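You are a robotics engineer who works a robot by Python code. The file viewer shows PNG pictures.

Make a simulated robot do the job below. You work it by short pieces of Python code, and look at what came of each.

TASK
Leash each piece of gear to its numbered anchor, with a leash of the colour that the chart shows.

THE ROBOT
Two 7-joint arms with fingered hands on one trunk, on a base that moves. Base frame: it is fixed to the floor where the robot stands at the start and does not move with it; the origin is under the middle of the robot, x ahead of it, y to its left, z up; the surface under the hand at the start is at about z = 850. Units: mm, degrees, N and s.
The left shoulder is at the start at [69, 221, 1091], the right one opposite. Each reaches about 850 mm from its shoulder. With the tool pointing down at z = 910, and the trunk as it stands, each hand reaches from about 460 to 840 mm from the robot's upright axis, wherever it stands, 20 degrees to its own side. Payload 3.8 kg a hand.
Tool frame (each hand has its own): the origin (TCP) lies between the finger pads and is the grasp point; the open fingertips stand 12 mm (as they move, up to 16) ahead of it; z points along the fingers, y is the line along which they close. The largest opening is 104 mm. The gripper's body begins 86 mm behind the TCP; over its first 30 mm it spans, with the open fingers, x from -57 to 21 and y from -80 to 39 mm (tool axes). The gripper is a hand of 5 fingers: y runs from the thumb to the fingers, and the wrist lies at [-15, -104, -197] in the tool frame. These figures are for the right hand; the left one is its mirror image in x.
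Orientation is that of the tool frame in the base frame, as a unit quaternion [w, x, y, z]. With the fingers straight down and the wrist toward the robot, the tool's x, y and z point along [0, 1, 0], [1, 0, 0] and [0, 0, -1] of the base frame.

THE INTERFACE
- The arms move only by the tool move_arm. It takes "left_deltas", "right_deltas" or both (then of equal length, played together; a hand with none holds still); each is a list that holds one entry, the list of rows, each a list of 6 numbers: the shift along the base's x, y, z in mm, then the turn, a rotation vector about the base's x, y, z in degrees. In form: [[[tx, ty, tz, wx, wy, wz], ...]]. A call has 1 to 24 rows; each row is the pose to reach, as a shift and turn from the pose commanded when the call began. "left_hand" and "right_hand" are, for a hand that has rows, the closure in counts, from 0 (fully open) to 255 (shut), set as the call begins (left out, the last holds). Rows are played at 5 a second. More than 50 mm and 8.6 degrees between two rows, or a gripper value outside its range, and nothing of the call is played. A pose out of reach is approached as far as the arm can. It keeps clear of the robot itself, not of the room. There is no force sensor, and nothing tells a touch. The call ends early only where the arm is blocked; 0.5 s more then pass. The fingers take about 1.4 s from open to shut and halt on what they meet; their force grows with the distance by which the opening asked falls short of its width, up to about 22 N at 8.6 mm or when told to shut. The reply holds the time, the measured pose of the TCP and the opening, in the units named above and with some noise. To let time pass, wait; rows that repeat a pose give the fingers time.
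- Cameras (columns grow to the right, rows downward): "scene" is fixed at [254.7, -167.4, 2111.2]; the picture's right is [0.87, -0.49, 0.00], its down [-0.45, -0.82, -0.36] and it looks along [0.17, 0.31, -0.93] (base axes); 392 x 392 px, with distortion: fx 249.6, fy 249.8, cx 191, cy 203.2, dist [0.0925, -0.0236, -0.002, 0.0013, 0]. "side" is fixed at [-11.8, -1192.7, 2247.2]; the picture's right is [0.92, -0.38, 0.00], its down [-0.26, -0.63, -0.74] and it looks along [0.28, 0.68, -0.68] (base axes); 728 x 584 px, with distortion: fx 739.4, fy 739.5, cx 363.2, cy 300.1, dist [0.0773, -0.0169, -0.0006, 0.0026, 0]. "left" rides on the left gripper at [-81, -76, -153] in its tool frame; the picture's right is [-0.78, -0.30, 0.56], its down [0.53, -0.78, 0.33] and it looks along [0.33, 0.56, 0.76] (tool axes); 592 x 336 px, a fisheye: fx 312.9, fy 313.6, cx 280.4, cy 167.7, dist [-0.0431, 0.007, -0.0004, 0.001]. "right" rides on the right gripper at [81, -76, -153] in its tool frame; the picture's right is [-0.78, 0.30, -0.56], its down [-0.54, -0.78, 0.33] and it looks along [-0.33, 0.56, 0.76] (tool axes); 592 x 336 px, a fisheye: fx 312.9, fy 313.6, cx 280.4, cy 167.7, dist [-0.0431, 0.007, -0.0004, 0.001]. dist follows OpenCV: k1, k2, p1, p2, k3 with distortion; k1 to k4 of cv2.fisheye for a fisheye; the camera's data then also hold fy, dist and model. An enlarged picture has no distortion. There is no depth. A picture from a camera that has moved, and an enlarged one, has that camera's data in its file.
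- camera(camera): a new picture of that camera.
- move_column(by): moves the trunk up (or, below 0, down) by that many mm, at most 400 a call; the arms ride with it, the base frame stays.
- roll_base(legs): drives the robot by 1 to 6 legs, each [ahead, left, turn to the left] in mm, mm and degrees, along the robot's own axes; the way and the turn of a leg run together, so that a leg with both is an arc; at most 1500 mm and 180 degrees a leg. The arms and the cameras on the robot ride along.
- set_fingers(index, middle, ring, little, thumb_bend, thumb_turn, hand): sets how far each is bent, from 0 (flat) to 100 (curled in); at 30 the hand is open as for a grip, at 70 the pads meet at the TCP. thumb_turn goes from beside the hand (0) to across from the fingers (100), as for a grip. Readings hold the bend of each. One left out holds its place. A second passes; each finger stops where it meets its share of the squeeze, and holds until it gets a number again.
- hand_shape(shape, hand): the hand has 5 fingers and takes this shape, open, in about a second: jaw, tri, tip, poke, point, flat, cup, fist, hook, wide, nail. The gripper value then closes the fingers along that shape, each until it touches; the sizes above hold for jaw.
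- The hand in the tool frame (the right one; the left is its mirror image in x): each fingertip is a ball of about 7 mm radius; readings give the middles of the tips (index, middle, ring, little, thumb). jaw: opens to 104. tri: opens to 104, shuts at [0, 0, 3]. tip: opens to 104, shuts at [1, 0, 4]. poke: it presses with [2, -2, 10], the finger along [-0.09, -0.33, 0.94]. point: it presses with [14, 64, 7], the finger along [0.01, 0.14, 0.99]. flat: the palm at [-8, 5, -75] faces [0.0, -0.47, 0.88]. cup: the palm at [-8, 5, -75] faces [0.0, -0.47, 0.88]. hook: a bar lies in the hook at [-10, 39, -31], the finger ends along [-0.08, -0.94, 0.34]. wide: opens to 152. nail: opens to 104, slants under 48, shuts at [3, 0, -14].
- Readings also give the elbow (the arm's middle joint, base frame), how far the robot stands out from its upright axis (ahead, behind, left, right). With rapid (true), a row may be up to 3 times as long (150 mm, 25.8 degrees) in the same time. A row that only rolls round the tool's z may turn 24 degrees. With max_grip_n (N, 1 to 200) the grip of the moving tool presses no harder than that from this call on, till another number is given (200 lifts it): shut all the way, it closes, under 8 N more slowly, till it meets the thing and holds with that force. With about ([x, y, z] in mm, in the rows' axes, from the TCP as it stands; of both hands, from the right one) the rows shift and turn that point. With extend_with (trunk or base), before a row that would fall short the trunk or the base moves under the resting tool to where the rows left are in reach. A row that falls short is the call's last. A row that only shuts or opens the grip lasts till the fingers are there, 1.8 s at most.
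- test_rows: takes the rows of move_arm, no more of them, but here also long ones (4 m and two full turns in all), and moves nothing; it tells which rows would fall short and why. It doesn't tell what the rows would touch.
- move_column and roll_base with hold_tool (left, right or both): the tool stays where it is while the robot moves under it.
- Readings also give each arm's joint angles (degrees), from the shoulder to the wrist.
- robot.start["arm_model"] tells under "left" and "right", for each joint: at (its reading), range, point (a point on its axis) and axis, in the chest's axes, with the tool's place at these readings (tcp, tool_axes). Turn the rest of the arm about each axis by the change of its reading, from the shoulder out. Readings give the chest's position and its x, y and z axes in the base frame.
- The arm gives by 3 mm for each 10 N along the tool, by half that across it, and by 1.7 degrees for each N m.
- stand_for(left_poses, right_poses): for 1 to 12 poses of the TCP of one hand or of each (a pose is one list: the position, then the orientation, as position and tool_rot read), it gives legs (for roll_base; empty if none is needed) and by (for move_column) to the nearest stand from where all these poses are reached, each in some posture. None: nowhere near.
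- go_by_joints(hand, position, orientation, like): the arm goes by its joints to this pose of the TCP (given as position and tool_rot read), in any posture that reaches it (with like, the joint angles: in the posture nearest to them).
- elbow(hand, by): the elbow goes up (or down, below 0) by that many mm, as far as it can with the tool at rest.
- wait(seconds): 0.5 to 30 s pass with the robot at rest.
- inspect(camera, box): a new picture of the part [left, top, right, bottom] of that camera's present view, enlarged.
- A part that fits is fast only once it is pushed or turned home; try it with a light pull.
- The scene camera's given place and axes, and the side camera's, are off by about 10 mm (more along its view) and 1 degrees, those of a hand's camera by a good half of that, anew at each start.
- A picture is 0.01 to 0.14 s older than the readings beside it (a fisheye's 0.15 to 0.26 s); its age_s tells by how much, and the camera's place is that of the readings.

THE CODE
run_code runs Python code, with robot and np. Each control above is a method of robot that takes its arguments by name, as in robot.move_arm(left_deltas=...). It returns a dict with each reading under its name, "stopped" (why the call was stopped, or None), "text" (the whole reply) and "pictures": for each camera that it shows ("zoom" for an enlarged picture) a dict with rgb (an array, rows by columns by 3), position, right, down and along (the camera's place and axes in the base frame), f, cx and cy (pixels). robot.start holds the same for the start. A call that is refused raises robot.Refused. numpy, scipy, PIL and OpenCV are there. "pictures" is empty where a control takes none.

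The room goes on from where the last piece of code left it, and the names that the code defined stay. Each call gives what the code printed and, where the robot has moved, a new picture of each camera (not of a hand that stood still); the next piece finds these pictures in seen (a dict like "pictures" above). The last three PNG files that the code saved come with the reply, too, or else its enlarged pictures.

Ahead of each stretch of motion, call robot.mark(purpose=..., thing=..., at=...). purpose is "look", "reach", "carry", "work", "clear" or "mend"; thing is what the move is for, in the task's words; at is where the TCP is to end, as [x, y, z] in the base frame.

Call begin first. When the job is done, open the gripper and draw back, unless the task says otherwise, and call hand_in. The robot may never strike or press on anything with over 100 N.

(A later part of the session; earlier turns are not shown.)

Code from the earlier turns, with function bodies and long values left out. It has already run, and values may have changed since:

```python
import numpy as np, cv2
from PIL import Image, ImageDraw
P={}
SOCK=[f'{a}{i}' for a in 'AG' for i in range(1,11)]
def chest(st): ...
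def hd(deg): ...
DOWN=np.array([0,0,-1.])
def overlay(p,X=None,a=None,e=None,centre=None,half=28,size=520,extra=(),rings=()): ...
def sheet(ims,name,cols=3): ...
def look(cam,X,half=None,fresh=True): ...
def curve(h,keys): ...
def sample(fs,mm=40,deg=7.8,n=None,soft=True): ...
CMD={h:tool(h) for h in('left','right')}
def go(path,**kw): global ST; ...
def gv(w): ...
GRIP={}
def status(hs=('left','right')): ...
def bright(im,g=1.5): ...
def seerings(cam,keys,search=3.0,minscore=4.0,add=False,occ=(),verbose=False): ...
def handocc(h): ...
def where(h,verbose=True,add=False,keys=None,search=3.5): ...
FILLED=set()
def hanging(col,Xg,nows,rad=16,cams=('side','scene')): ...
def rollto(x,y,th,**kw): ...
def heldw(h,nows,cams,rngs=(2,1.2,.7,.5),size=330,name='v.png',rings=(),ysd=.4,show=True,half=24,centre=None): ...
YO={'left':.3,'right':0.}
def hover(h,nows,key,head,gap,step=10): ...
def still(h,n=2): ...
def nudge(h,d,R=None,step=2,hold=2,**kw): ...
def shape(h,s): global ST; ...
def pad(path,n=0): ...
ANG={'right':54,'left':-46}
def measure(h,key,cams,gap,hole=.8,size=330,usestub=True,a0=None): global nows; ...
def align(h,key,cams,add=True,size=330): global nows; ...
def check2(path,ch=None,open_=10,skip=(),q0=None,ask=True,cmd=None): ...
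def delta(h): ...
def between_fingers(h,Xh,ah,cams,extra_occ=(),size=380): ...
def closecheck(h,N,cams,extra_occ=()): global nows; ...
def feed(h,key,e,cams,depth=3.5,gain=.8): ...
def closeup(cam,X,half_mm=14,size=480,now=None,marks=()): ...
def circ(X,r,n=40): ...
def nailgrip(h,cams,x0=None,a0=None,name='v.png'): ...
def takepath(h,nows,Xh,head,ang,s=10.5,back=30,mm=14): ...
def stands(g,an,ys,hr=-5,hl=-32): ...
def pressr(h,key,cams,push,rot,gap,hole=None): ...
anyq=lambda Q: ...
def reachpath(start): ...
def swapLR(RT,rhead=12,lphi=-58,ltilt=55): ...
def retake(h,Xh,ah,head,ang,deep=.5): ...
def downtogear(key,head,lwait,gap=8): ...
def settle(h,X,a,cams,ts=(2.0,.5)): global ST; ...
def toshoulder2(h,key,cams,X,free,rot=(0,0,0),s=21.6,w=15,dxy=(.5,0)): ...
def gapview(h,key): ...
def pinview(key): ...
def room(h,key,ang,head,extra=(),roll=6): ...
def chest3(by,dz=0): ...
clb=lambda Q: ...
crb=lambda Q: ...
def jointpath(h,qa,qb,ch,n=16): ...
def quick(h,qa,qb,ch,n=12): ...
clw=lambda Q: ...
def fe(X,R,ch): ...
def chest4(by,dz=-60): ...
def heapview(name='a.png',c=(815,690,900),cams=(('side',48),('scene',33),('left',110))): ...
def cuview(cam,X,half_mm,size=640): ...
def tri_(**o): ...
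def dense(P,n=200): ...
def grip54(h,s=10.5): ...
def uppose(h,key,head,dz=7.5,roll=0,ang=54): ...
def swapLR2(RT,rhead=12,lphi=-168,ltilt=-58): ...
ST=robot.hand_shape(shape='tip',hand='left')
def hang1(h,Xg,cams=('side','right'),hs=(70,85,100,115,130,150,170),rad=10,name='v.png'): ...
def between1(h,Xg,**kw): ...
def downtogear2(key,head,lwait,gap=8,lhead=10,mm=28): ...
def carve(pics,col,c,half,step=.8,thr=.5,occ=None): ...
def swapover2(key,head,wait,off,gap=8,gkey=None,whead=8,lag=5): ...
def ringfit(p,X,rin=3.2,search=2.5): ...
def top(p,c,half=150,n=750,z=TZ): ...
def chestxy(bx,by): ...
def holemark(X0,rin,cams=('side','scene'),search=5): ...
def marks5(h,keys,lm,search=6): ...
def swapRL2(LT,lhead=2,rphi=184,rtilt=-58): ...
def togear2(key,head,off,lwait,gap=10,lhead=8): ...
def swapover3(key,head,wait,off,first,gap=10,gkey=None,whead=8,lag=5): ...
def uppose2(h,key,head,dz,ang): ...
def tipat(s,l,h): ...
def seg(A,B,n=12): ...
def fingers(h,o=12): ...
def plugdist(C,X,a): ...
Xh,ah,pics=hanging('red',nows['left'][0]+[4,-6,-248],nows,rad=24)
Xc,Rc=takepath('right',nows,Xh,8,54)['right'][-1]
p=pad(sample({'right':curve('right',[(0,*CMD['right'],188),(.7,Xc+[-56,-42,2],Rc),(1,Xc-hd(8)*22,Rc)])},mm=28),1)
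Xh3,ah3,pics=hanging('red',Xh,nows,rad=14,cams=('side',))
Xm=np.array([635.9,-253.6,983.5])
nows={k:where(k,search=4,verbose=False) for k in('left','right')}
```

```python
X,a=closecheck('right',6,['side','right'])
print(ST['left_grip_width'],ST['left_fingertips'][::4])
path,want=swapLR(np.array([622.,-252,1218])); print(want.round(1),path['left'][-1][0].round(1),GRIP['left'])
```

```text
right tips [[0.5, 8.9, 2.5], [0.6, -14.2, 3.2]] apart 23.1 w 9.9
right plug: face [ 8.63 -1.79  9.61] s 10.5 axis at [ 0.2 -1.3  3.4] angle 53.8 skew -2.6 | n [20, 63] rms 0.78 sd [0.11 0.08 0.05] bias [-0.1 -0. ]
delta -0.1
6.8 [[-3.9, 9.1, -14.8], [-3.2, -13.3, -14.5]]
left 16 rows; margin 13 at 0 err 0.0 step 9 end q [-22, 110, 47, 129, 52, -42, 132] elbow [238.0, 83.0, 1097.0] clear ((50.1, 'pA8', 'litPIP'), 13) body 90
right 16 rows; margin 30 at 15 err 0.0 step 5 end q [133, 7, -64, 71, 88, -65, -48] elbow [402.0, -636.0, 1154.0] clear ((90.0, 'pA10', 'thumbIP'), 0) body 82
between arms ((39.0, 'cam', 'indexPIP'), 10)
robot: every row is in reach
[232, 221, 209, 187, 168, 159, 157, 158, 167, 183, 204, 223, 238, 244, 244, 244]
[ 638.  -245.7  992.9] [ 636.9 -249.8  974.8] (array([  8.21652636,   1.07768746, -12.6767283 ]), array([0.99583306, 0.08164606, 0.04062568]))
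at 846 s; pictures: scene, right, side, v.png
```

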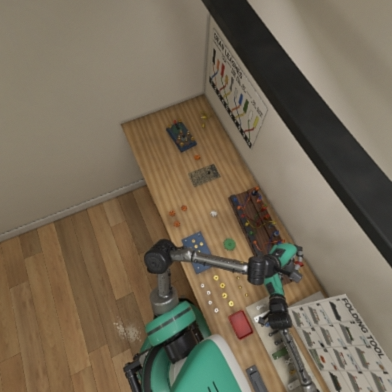

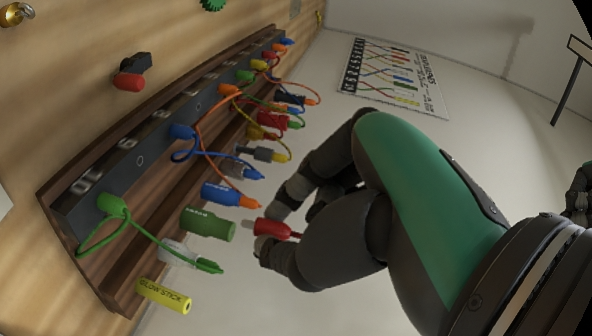

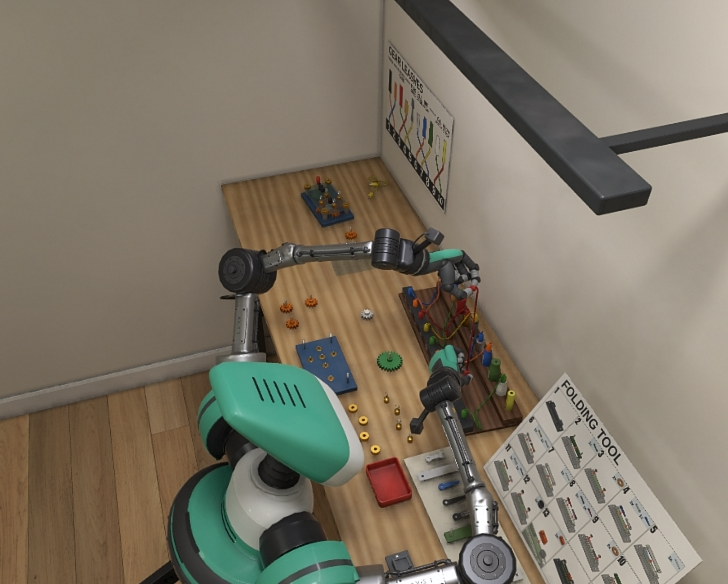

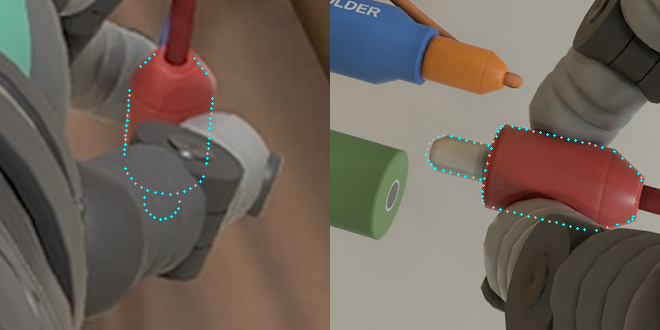

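```python
robot.mark(purpose='carry',thing='red leash',at=[637,-250,975])
go(path); status(); print(ST['right_fingertips'][::4])
nows={k:where(k,search=7) for k in('left','right')}
X,a=nailgrip('left',['side','scene','left','right'])
print('cone tip',(X-21*a).round(1),'want',want.round(1),'right',nows['right'][0].round(1))
p=look('side',np.array([635,-250,1100.]),half=90); bright(Image.fromarray(p['rgb'])).save('a.png')
```

```text
left cmd [ 636.9 -249.8  974.8] read off [ 3.6 -1.  -1.2] [ 0.3 -0.  -0.4] cam off [ 3.2 -0.1 -0.1] [ 0.5  0.1 -0.3] w 6.6 q [-19, 112, 43, 128, 51, -40, 134] elbow [240, 79, 1110]
right cmd [ 622. -252. 1218.] read off [ 4.8 -0.7  3.8] [-0.9 -0.4 -0.5] cam off [6.2 0.5 5.3] [-0.6 -0.4 -0.5] w 6.3 q [133, 6, -63, 69, 88, -66, -49] elbow [401, -630, 1158]
[[1.2, 9.0, 3.8], [1.0, -12.6, 3.5]]
left located: off command [ 3.5  0.2 -0.7] [ 0.44  0.04 -0.29] | camera place moved by [ 0.35  0.31 -0.58 -0.03 -0.03  0.01] | marks 1 [0.03]
right located: off command [5.1 0.3 4.7] [-0.65 -0.26 -0.53] | camera place moved by [-1.09 -0.23 -0.57 -0.05  0.09  0.01] | marks 3 [0.12 0.03 0.09]
nail grip: s 10.7 axis off the tips [-0.1  1.1  1. ] dir [1.   0.05 0.07] [6, 28, 39, 33] 0.77 apart 22.4
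cone tip [ 636.8 -247.6  994.3] want [ 638.  -245.7  992.9] right [ 627.1 -251.7 1222.7]
at 850 s; pictures: scene, right, left, side, v.png, a.png
```

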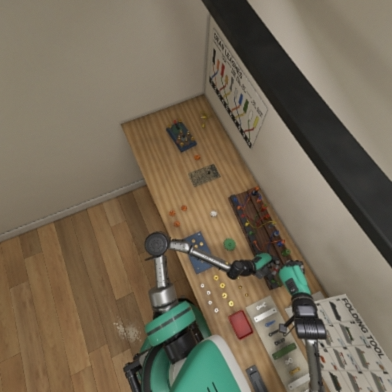

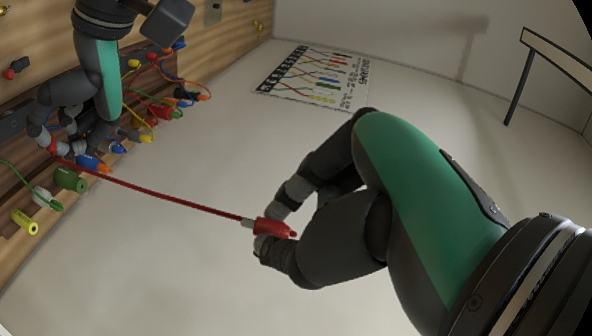

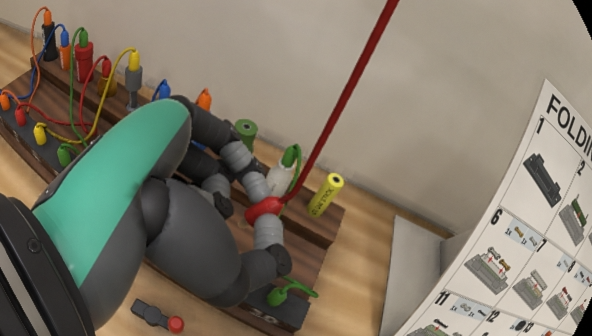

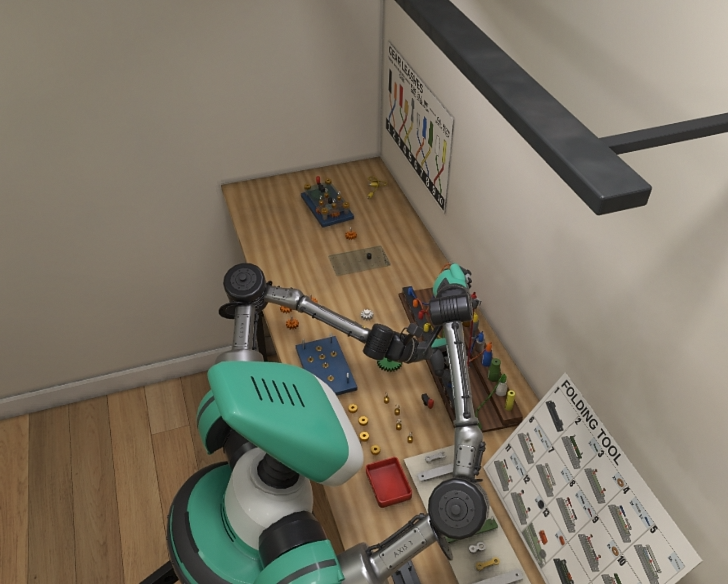

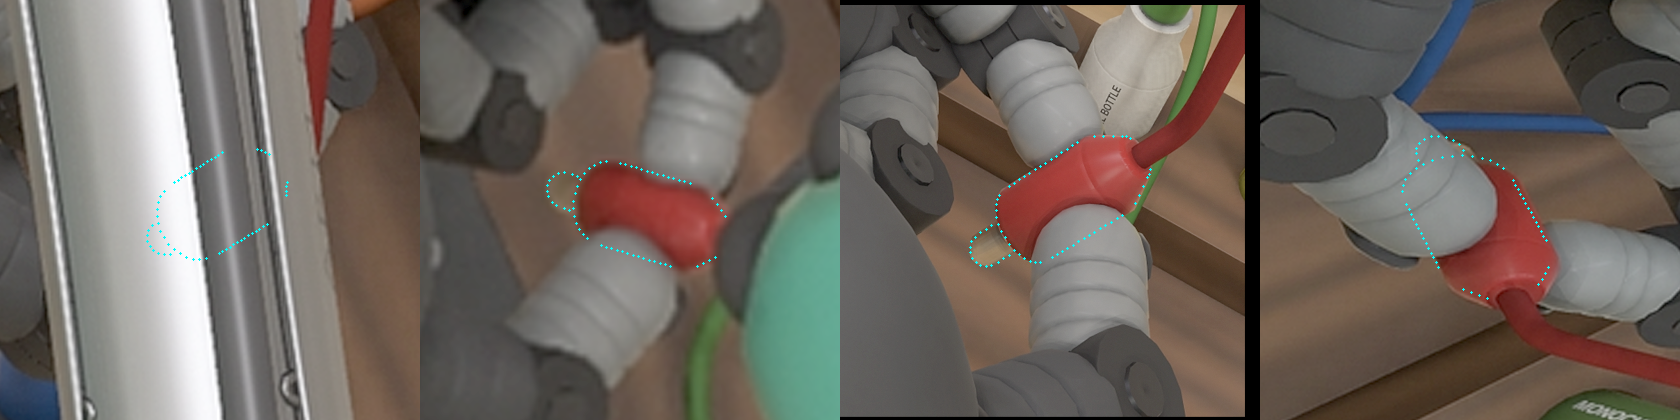

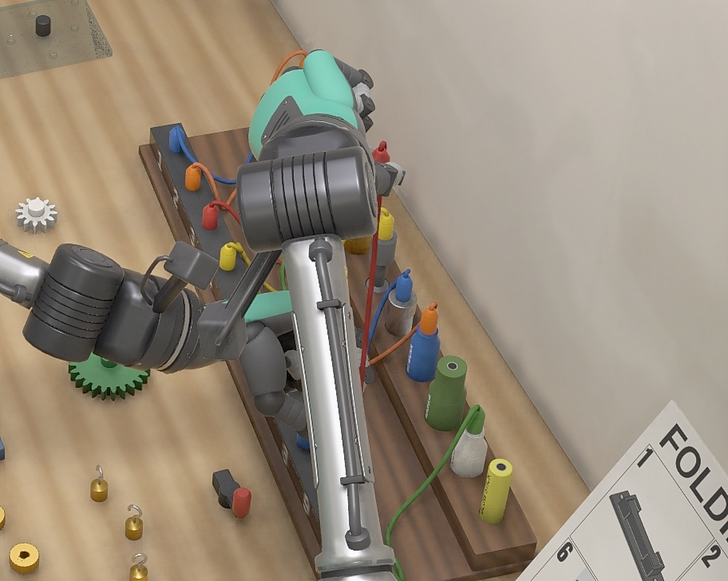

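```python
ch=chest(ST)
for ang in(-38,-45,-52):
    for hh in(-38,-30,-22):
        print(ang,hh,[r[:3] for r in room('left','A9',ang,hh,roll=0)[1:4:2]],fe(*uppose2('left','A9',hh,18,ang),ch))
robot.mark(purpose='reach',thing='other plug of the red leash, upright',at=[634,-246,984])
shape('left','tip'); print(ST['right_fingertips'][::4],ST['right_grip_width'])
nows={k:where(k,search=4,verbose=False) for k in('left','right')}
Xh,ah,pics=hanging('red',np.array([637,-248,972.]),nows,rad=12,cams=('scene',))
sheet([bright(overlay(p,Xh,ah,half=40,size=420)) for p in pics],'v.png',4)
```

```text
-38 -38 [(5.9, 'pA8', 'midPIP'), (10.6, 'pA8', 'midPIP')] (16, [-37, 123, 58, 128, 51, -73, 145])
-38 -30 [(8.3, 'pA8', 'midPIP'), (10.3, 'pA8', 'indexDIP')] (17, [-36, 129, 57, 127, 54, -79, 154])
-38 -22 [(8.1, 'pA8', 'indexDIP'), (9.7, 'pA8', 'indexDIP')] (16, [-49, 130, 71, 125, 52, -93, 156])
-45 -38 [(3.2, 'pA8', 'midPIP'), (7.7, 'pA8', 'midPIP')] (12, [-30, 123, 47, 132, 44, -67, 155])
-45 -30 [(6.7, 'pA8', 'midPIP'), (9.2, 'pA8', 'indexDIP')] (13, [-47, 123, 65, 131, 42, -81, 156])
-45 -22 [(7.5, 'pA8', 'indexDIP'), (9.0, 'pA8', 'indexDIP')] (10, [-56, 127, 75, 129, 42, -93, 160])
-52 -38 [(0.9, 'pA8', 'midPIP'), (4.9, 'pA8', 'midPIP')] (10, [-42, 116, 56, 134, 32, -68, 158])
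-52 -30 [(3.9, 'crank', 'litDIP'), (8.2, 'crank', 'litDIP')] (10, [-54, 119, 69, 134, 32, -81, 161])
-52 -22 [(1.7, 'crank', 'litDIP'), (6.7, 'crank', 'litDIP')] (5, [-57, 125, 72, 132, 34, -92, 167])
[[2.1, 8.0, 4.6], [-0.7, -13.3, 3.6]] 6.2
hanging [ 629.1 -250.9  971.9] [-0.083  0.055 -0.995] score 0.64 ['scene', 'left', 'right'] [33, 57, 43] 0.71 [0.06 0.03 0.07 0.12 0.07]
at 853 s; pictures: scene, left, side, v.png
```

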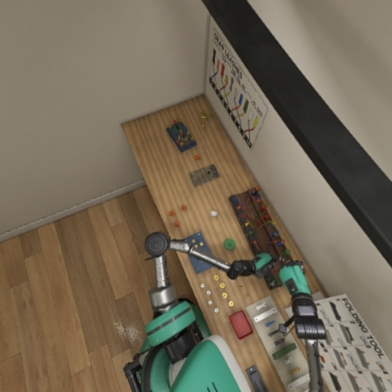

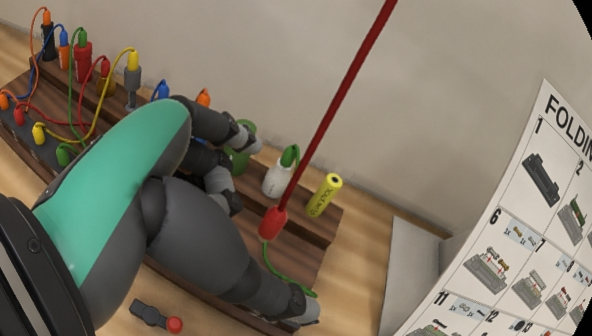

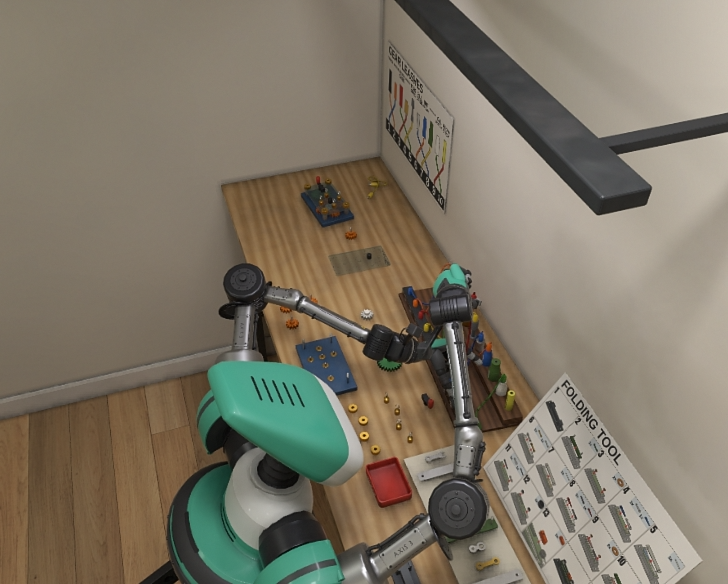

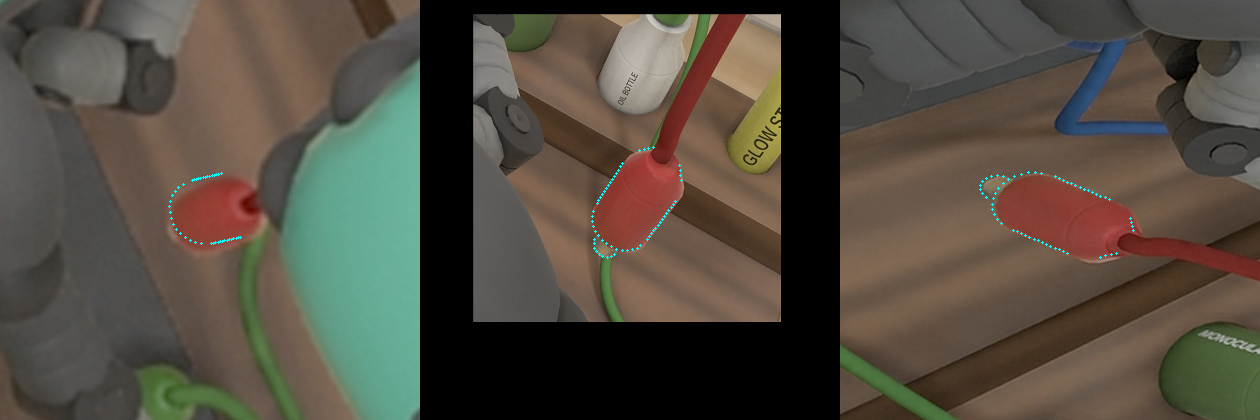

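```python
ANG['left']=-42; Xm=np.array([634.5,-249.5,972.])
retake('left',Xm,DOWN,-45,-42,deep=-1.5)
nows={k:where(k,search=4,verbose=False) for k in('left','right')}
X,a,d,s=between_fingers('left',Xm,DOWN,['scene','left','right'])
```

```text
[ 634.8 -245.   969.5] [-0.071  0.063 -0.995] [43, 52, 48] 0.6 s 13.7 delta 1.2 side 4.5 base [ 4.   2.3 -0.1] angle -47.1 -0.2
at 858 s; pictures: scene, left, side, v.png
```

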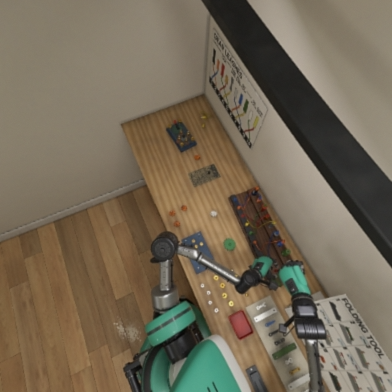

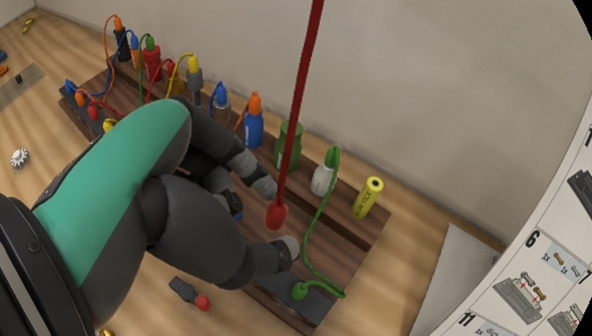

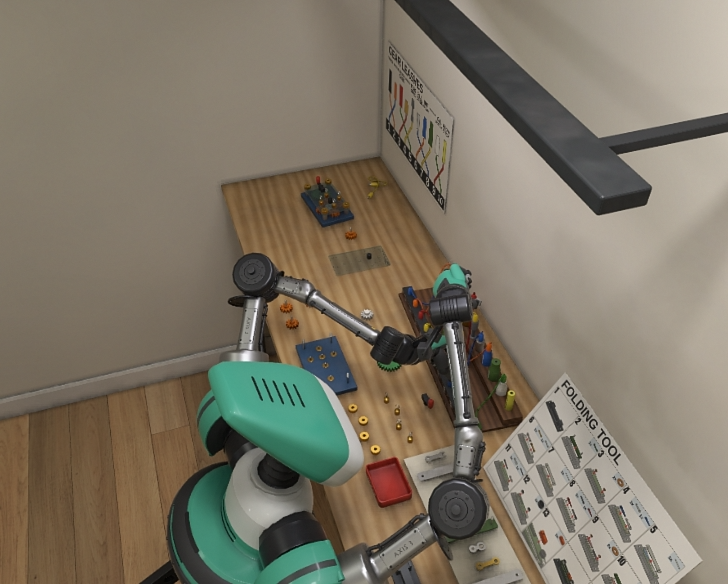

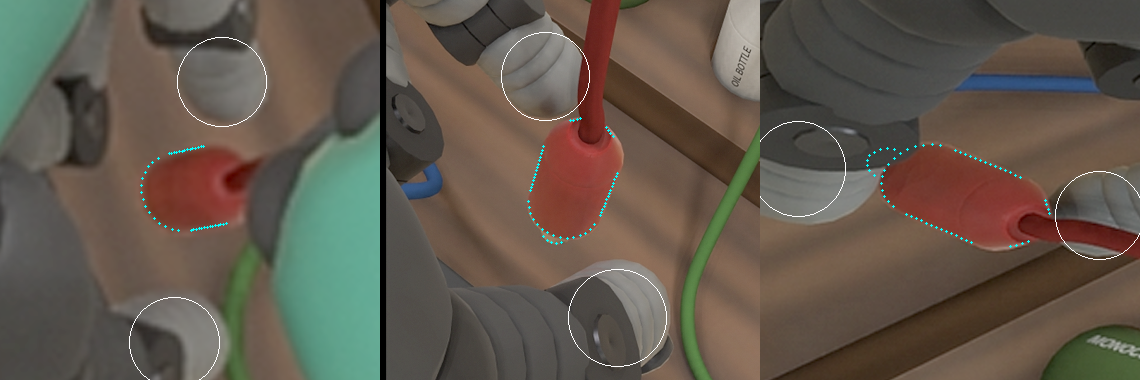

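```python
nudge('left',np.array([2.4,1.8,-3.0]),hold=2)
nows={k:where(k,search=4,verbose=False) for k in('left','right')}
X,a,d,s=between_fingers('left',X,a,['scene','left','right'])
if -.6<d@hd(-45)<1.6 and 8.8<s<12 and abs(d@hd(45)-1)<2.5: X,a=closecheck('left',6,['scene','left','right'])
```

```text
[ 635.  -244.7  969.1] [-0.066  0.06  -0.996] [43, 51, 43] 0.67 s 11.2 delta -0.4 side 1.5 base [0.8 1.3 0. ] angle -46.9 -0.2
left tips [[-2.3, 8.8, 3.6], [-0.2, -13.3, 3.3]] apart 22.1 w 6.8
left plug: face [ 8.21  1.   10.69] s 12.0 axis at [-0.4  0.5  2.4] angle -46.0 skew 2.3 | n [25, 27, 19] rms 0.66 sd [0.14 0.08 0.2 ] bias [-0.55  0.18 -0.06]
delta -0.4
at 860 s; pictures: scene, left, side, v.png
```

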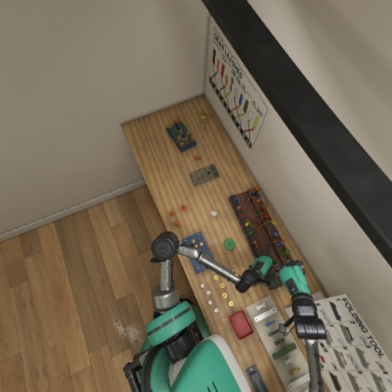

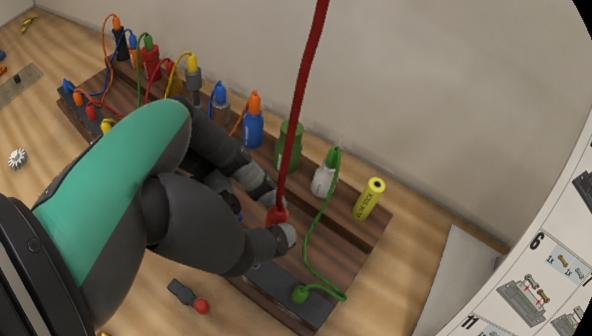

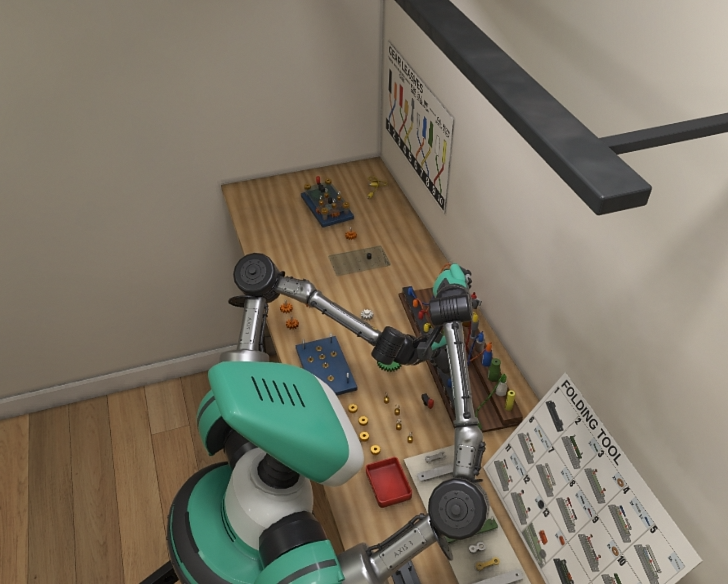

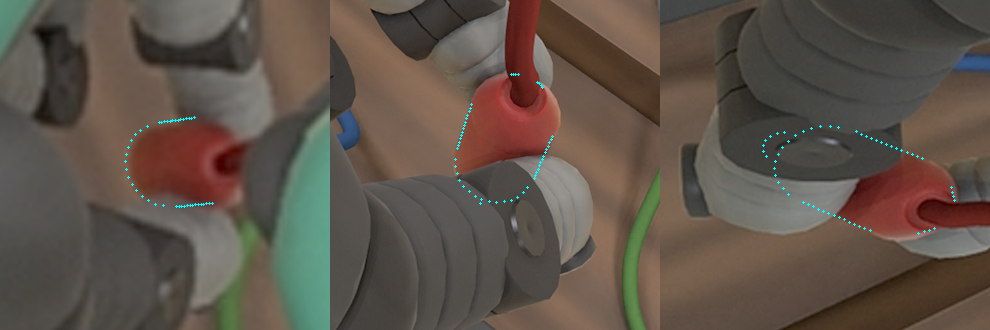

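```python
ANG['left']=-46; HEAD=4; YO['right']=-1.3
X,a=heldw('right',nows,['right','side'],show=False,ysd=1.); print(delta('right'))
path=downtogear('G10',HEAD,P['G10']+[-58,140,108],gap=12)
```

```text
right plug: face [ 8.73 -2.61 10.03] s 9.9 axis at [ 0.8 -1.6  4.2] angle 53.8 skew -5.8 | n [60, 10] rms 0.83 sd [0.15 0.11 0.06] bias [0.   0.01]
0.2
right 15 rows; margin 32 at 0 err 0.0 step 5 end q [107, 20, -79, 88, 57, -41, -26] elbow [426.0, -702.0, 1021.0] clear ((36.2, 'pG9', 'indexm'), 12) body 90
left 15 rows; margin 17 at 0 err 0.0 step 5 end q [-11, 116, 46, 114, 74, -54, 114] elbow [233.0, 69.0, 1136.0] clear ((78.0, 'pA8', 'litPIP'), 0) body 131
between arms ((48.4, 'cam', 'indexp'), 1)
robot: every row is in reach
[231, 224, 218, 208, 193, 179, 169, 164, 161, 154, 151, 160, 166, 166, 166]
at 860 s; pictures: scene, side, 6496_zoom.png, 6498_zoom.png
```

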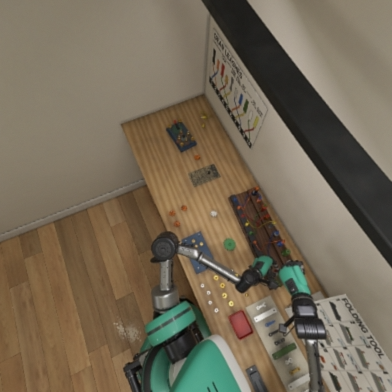

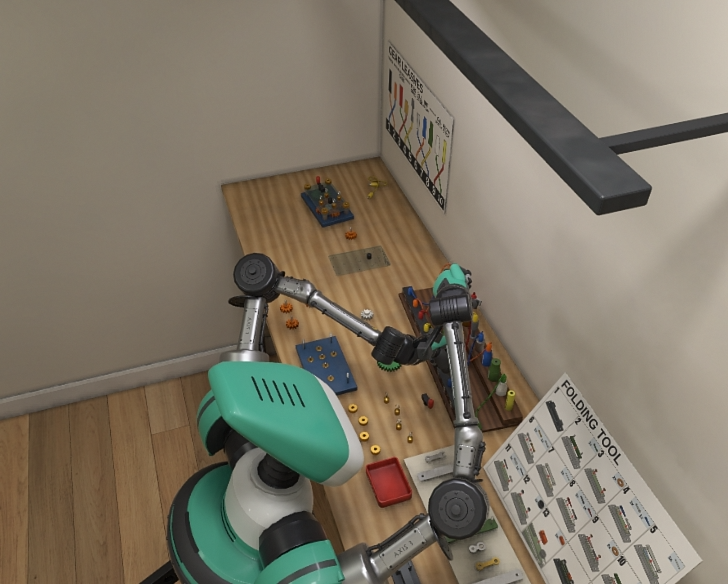

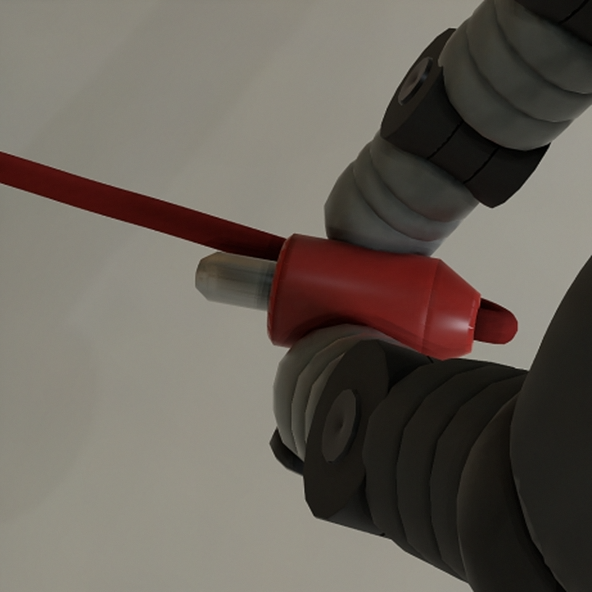

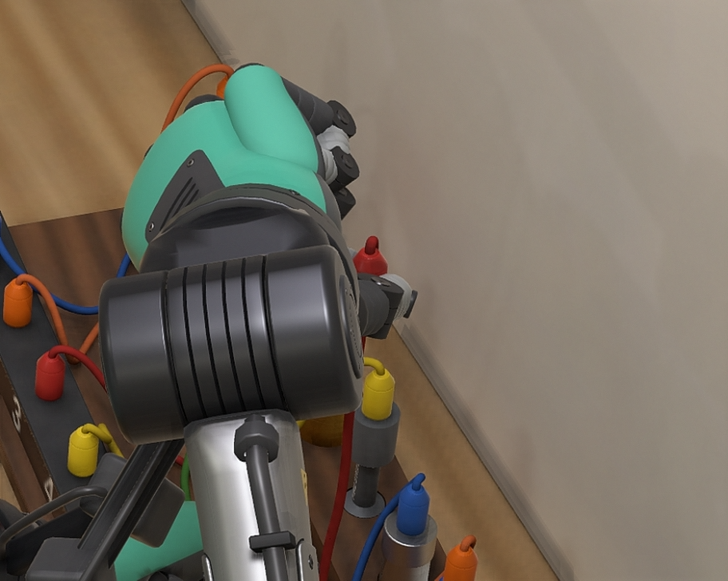

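```python
robot.mark(purpose='carry',thing='red leash plug to the glow stick',at=path['right'][-1][0].round(0).tolist())
go(path); status(); cams=['right','side','left']; print(ST['right_fingertips'][::4])
e=align('right','G10',cams,size=420)
```

```text
left cmd [ 677.  -159.6 1039.4] read off [4.8 0.7 0.2] [-0.1 -0.3 -0.5] cam off [ 3.6  1.  -1. ] [ 0.2 -0.2 -0.6] w 6.4 q [-12, 116, 46, 113, 74, -54, 113] elbow [233, 70, 1136]
right cmd [ 726.7 -298.7  963. ] read off [4.7 1.3 3.5] [-0.7 -0.1 -0.9] cam off [5.  1.3 2.6] [-0.8 -0.2 -0.8] w 6.2 q [109, 20, -81, 87, 57, -41, -25] elbow [426, -695, 1031]
[[2.1, 8.0, 4.6], [-0.7, -13.3, 3.6]]
right located: off command [5.2 2.1 2. ] [-0.67 -0.11 -0.94] | camera place moved by [ 0.19  0.73 -0.61  0.09  0.06 -0.09] | marks 2 [0.07 0.09]
right plug s 11.3 axis at [-0.8 -1.2  4.1] angle 51.8 skew -4.8 [62, 21, 2] 0.68 [-0.68, 0.01] | tip-socket [ 1.38  1.96 10.46] [0.037 0.004]
at 863 s; pictures: scene, right, left, side, v.png
```

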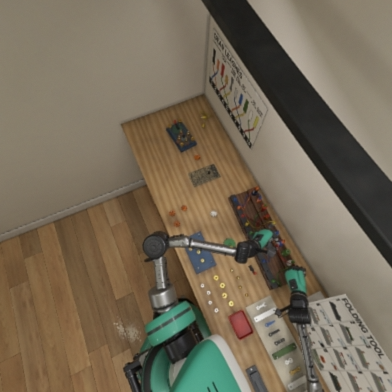

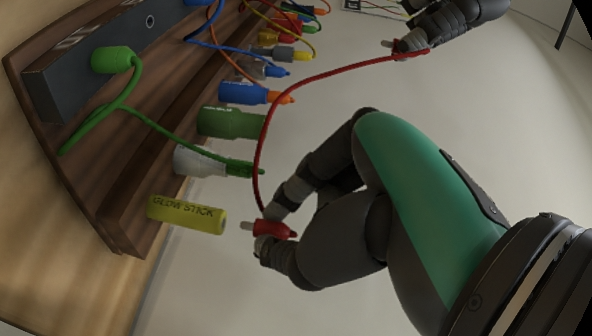

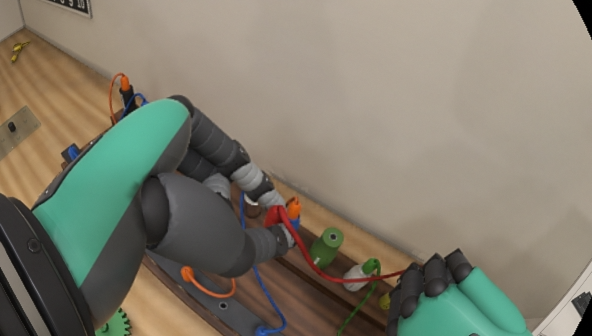

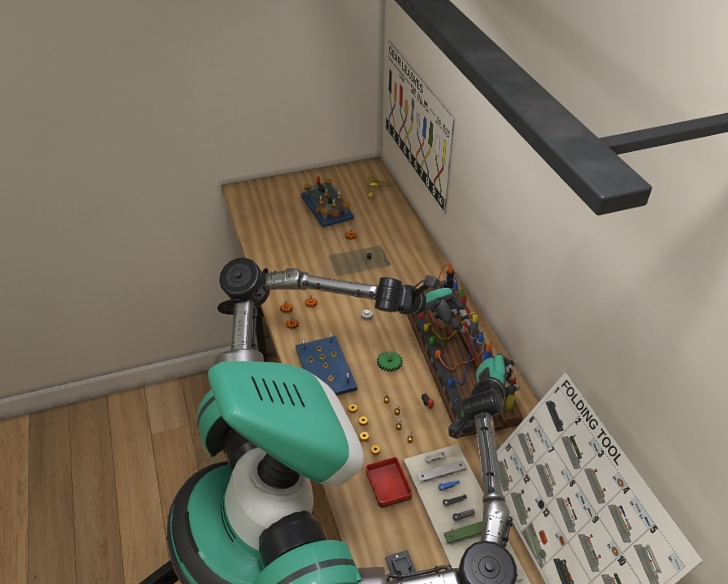

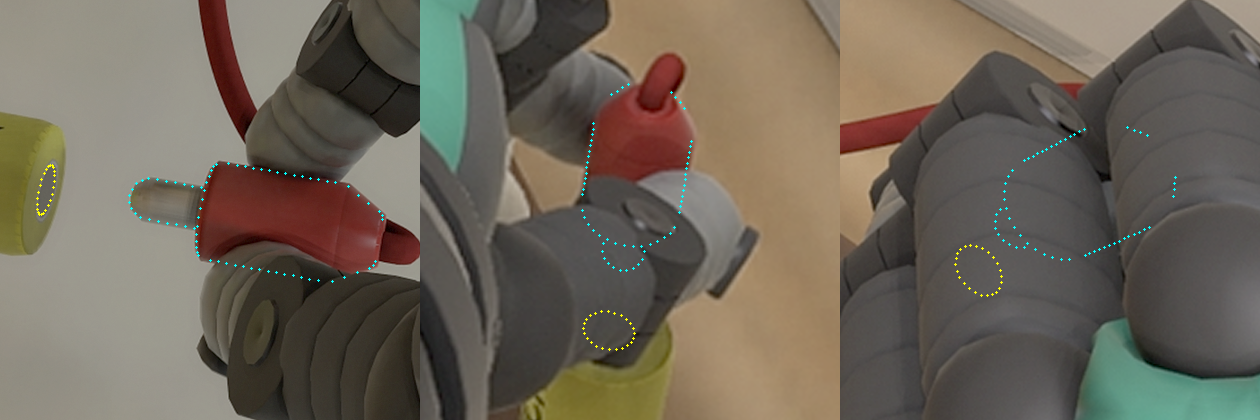

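```python
cams=['right','side']; ANG['right']=52.5
hover('right',nows,'G10',HEAD,2.8,step=6)
e=align('right','G10',cams,size=480)
```

```text
right located: off command [6.6 0.7 2.9] [-0.35 -0.09 -0.67] | camera place moved by [ 0.67 -1.57 -0.09 -0.11 -0.04 -0.05] | marks 1 [0.03]
right plug s 11.1 axis at [-0.2 -1.7  3.4] angle 50.6 skew -4.3 [62, 16] 0.67 [-0.39, -0.01] | tip-socket [ 0.95 -1.47  3.89] [0.02  0.016]
at 865 s; pictures: scene, right, side, v.png
```

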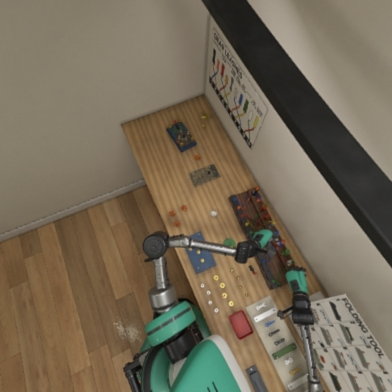

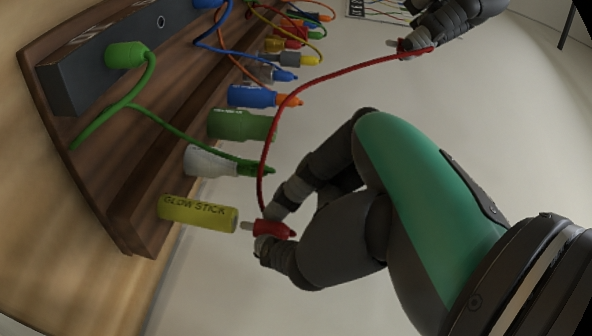

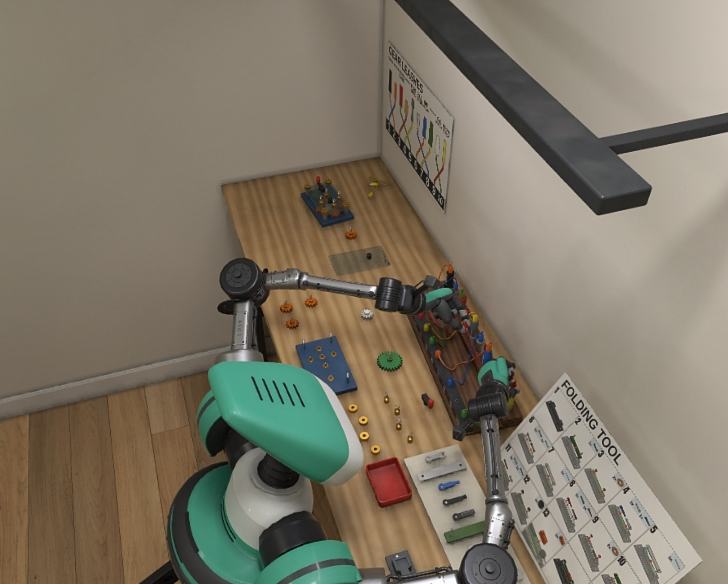

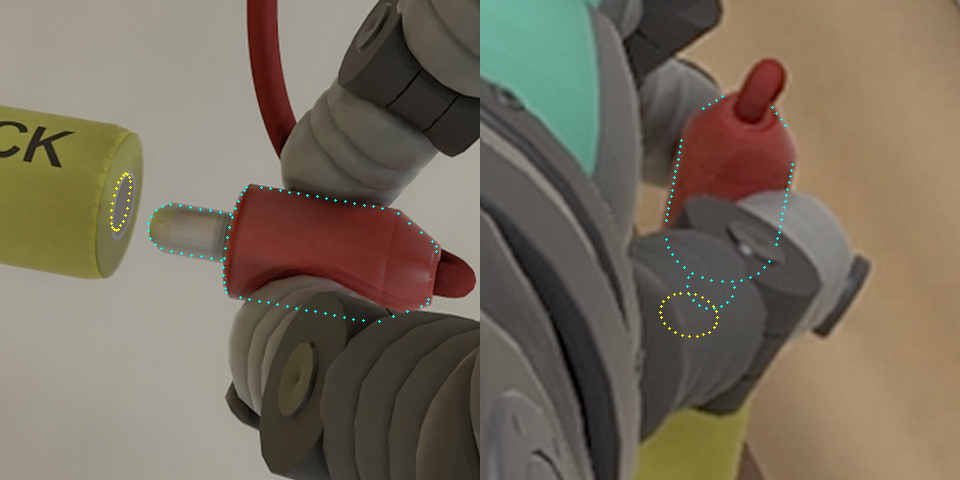

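```python
nudge('right',np.array([-.8,1.3,-2.3]),hold=2)
m=seerings('right',[k for k in SOCK if k not in FILLED],search=4,occ=handocc('left')+handocc('right'),verbose=True)
e=align('right','G10',cams,size=480,add=False)
```

```text
right A9(1.3,-0.7|r3.3 s20) G8(1.1,-0.8|r3.1 s11) G10?(0.6,-0.8|r3.2 s7)
right located: off command [5.8 0.5 3.3] [-0.35 -0.02 -0.68] | camera place moved by [-1.49  0.39  0.17 -0.03  0.02 -0.01] | marks 2 [0.04 0.04]
right plug s 11.3 axis at [-0.3 -1.5  3.5] angle 51.5 skew -4.9 [62, 17] 0.68 [-0.99, -0.02] | tip-socket [-0.88 -0.44  1.85] [0.003 0.005]
at 865 s; pictures: scene, side, v.png
```

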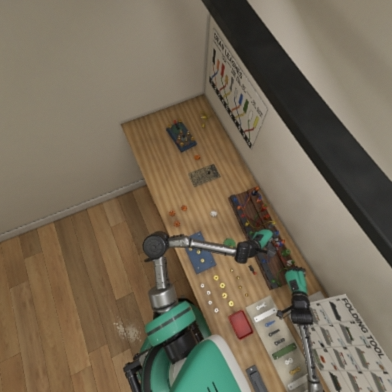

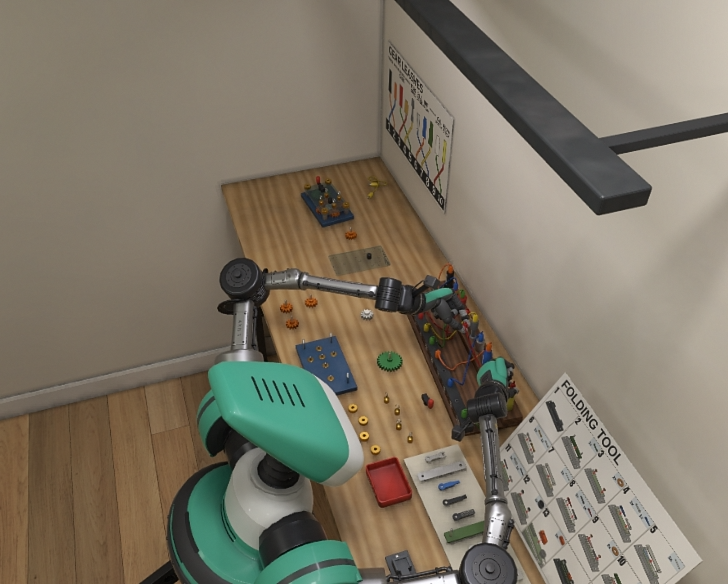

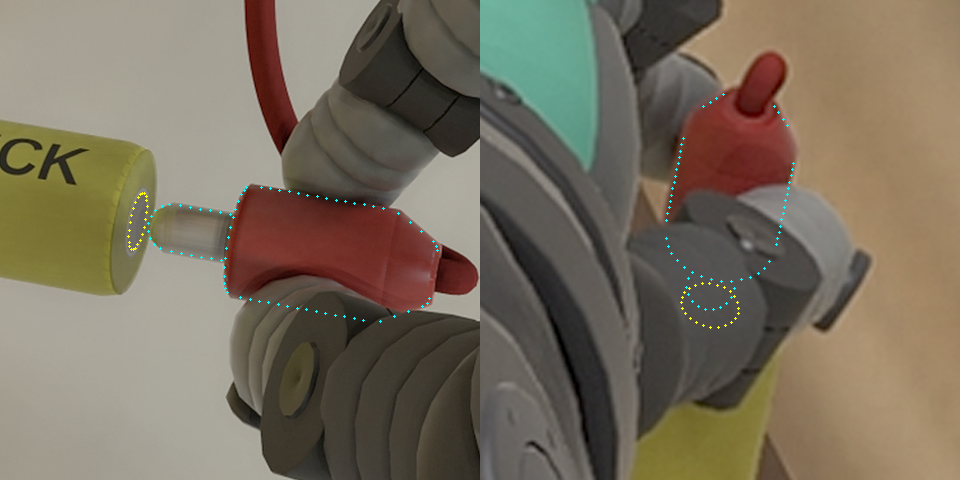

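```python
free=nows['right'][0]-CMD['right'][0]
X,a=feed('right','G10',np.array([-.55,-.25,1.9]),cams,depth=3.9,gain=1.0)
ims=[closeup('right',P['G10']+[0,0,5],half_mm=14,size=520,now=nows['right'],marks=[(circ(P['G10'],3.1),'yellow')]),closeup('side',P['G10']+[0,0,12],half_mm=26,size=520,marks=[(circ(P['G10']+[0,0,24],6),'cyan'),(circ(P['G10']+[0,0,29],3),'cyan')])]; sheet(ims,'a.png',2)
```

```text
G10 face-socket [0.7 0.6 7.5] axis [ 0.017 -0.06 ] | pinch-socket [-0.3  1.6 17.7] s 10.2 axis-pinch [ 0.8 -0.4  0. ] | hand off [6.3 1.7 3.7] [39, 22] stubs 1 0.59 [0.98, 0.04]
at 867 s; pictures: scene, right, side, v.png, a.png
```

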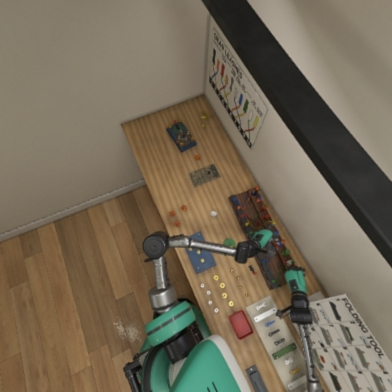

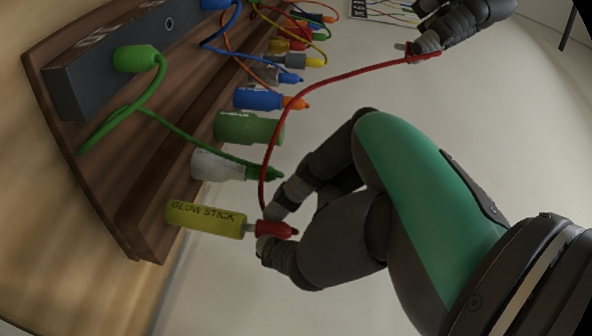

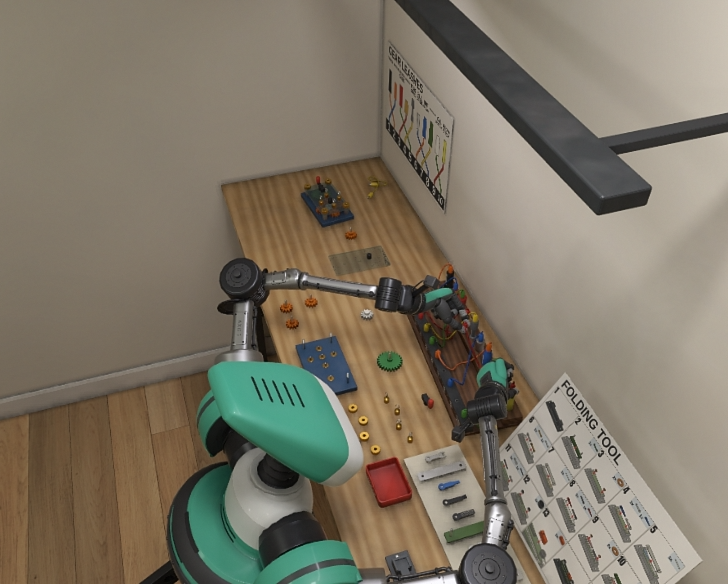

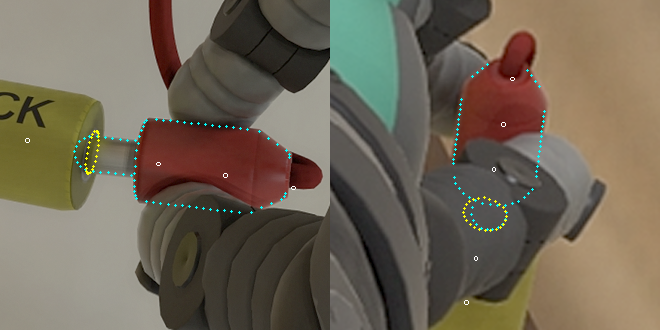

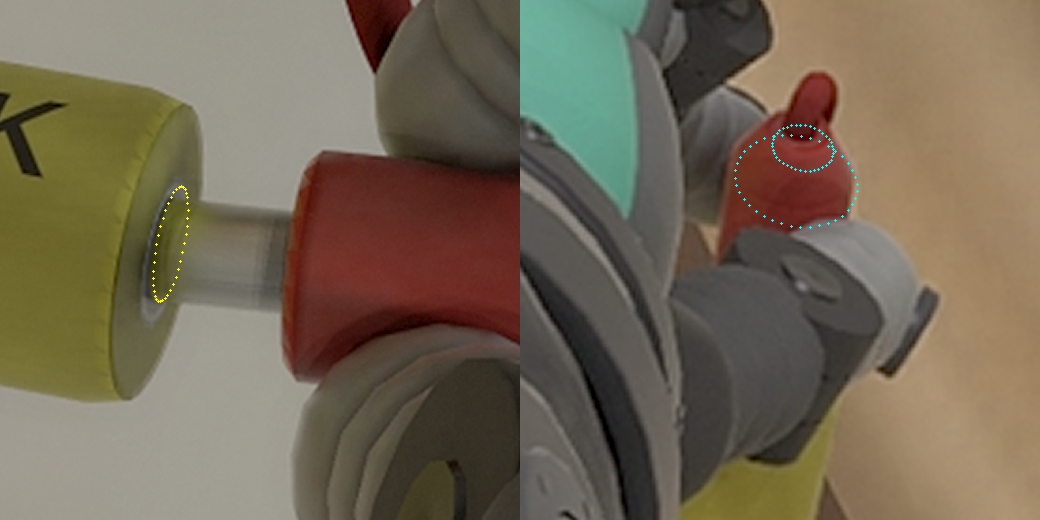

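```python
YO['right']=1.2; T,R=nows['right']; measure.m=T+R@[0,YO['right']*.6,3.3]
X,a=toshoulder2('right','G10',cams,X,free+[.3,.6,0],rot=hd(HEAD)*4,s=20.9,dxy=(.3,.8)); print(ST['right_fingertips'][::4])
```

```text
up [ 0.8 -1.7 10.2]
G10 face-socket [0.2 0.2 7.7] axis [-0.004 -0.01 ] | pinch-socket [ 0.9 -0.3 27.7] s 20.1 axis-pinch [-0.6  0.7 -0. ] | hand off [6.7 0.  2.7] [55, 10] stubs 1 0.59 [0.62, 0.06]
[[0.7, 15.0, 4.3], [-0.7, -15.5, 3.1]]
at 870 s; pictures: scene, right, side, v.png
```

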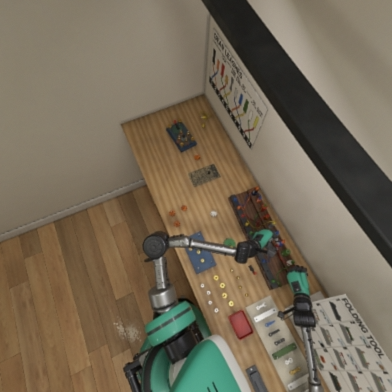

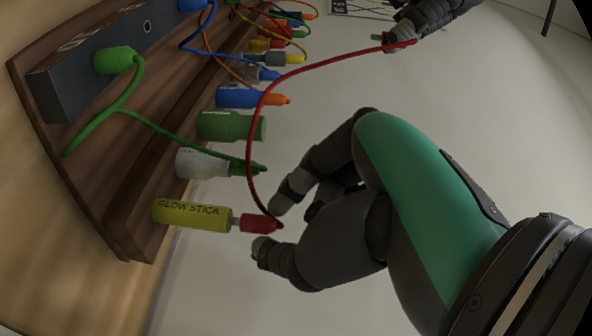

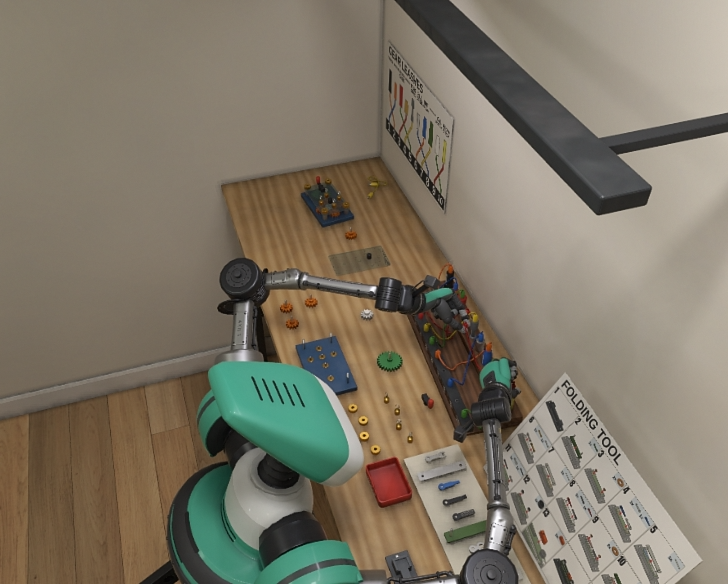

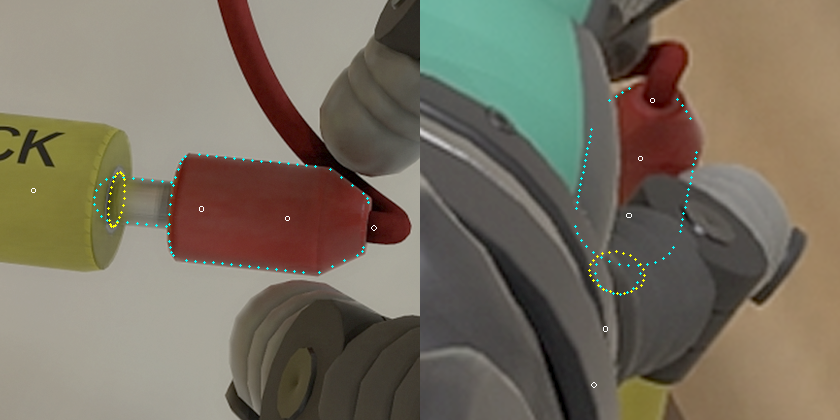

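```python
nudge('right',np.array([0,.8,.8]),hold=1)
go({'right':still('right',1)},right_hand=255,max_grip_n=10); C0=CMD['right'][0].copy()
X,a=measure('right','G10',cams,7.7,hole=2.5,size=480,a0=a); print(ST['right_fingertips'][::4],ST['right_grip_width'],ST['left_grip_width'])
```

```text
G10 face-socket [1.5 0.2 7.7] axis [ 0.056 -0.106] | pinch-socket [ 0.6  0.9 29. ] s 21.3 axis-pinch [-0.3  1.5 -0.2] | hand off [6.4 0.5 3.1] [43, 1] stubs 1 0.62 [0.77, 0.01]
[[0.9, 9.2, 5.8], [-1.0, -10.4, 3.1]] 1.8 6.4
at 872 s; pictures: scene, right, side, v.png
```

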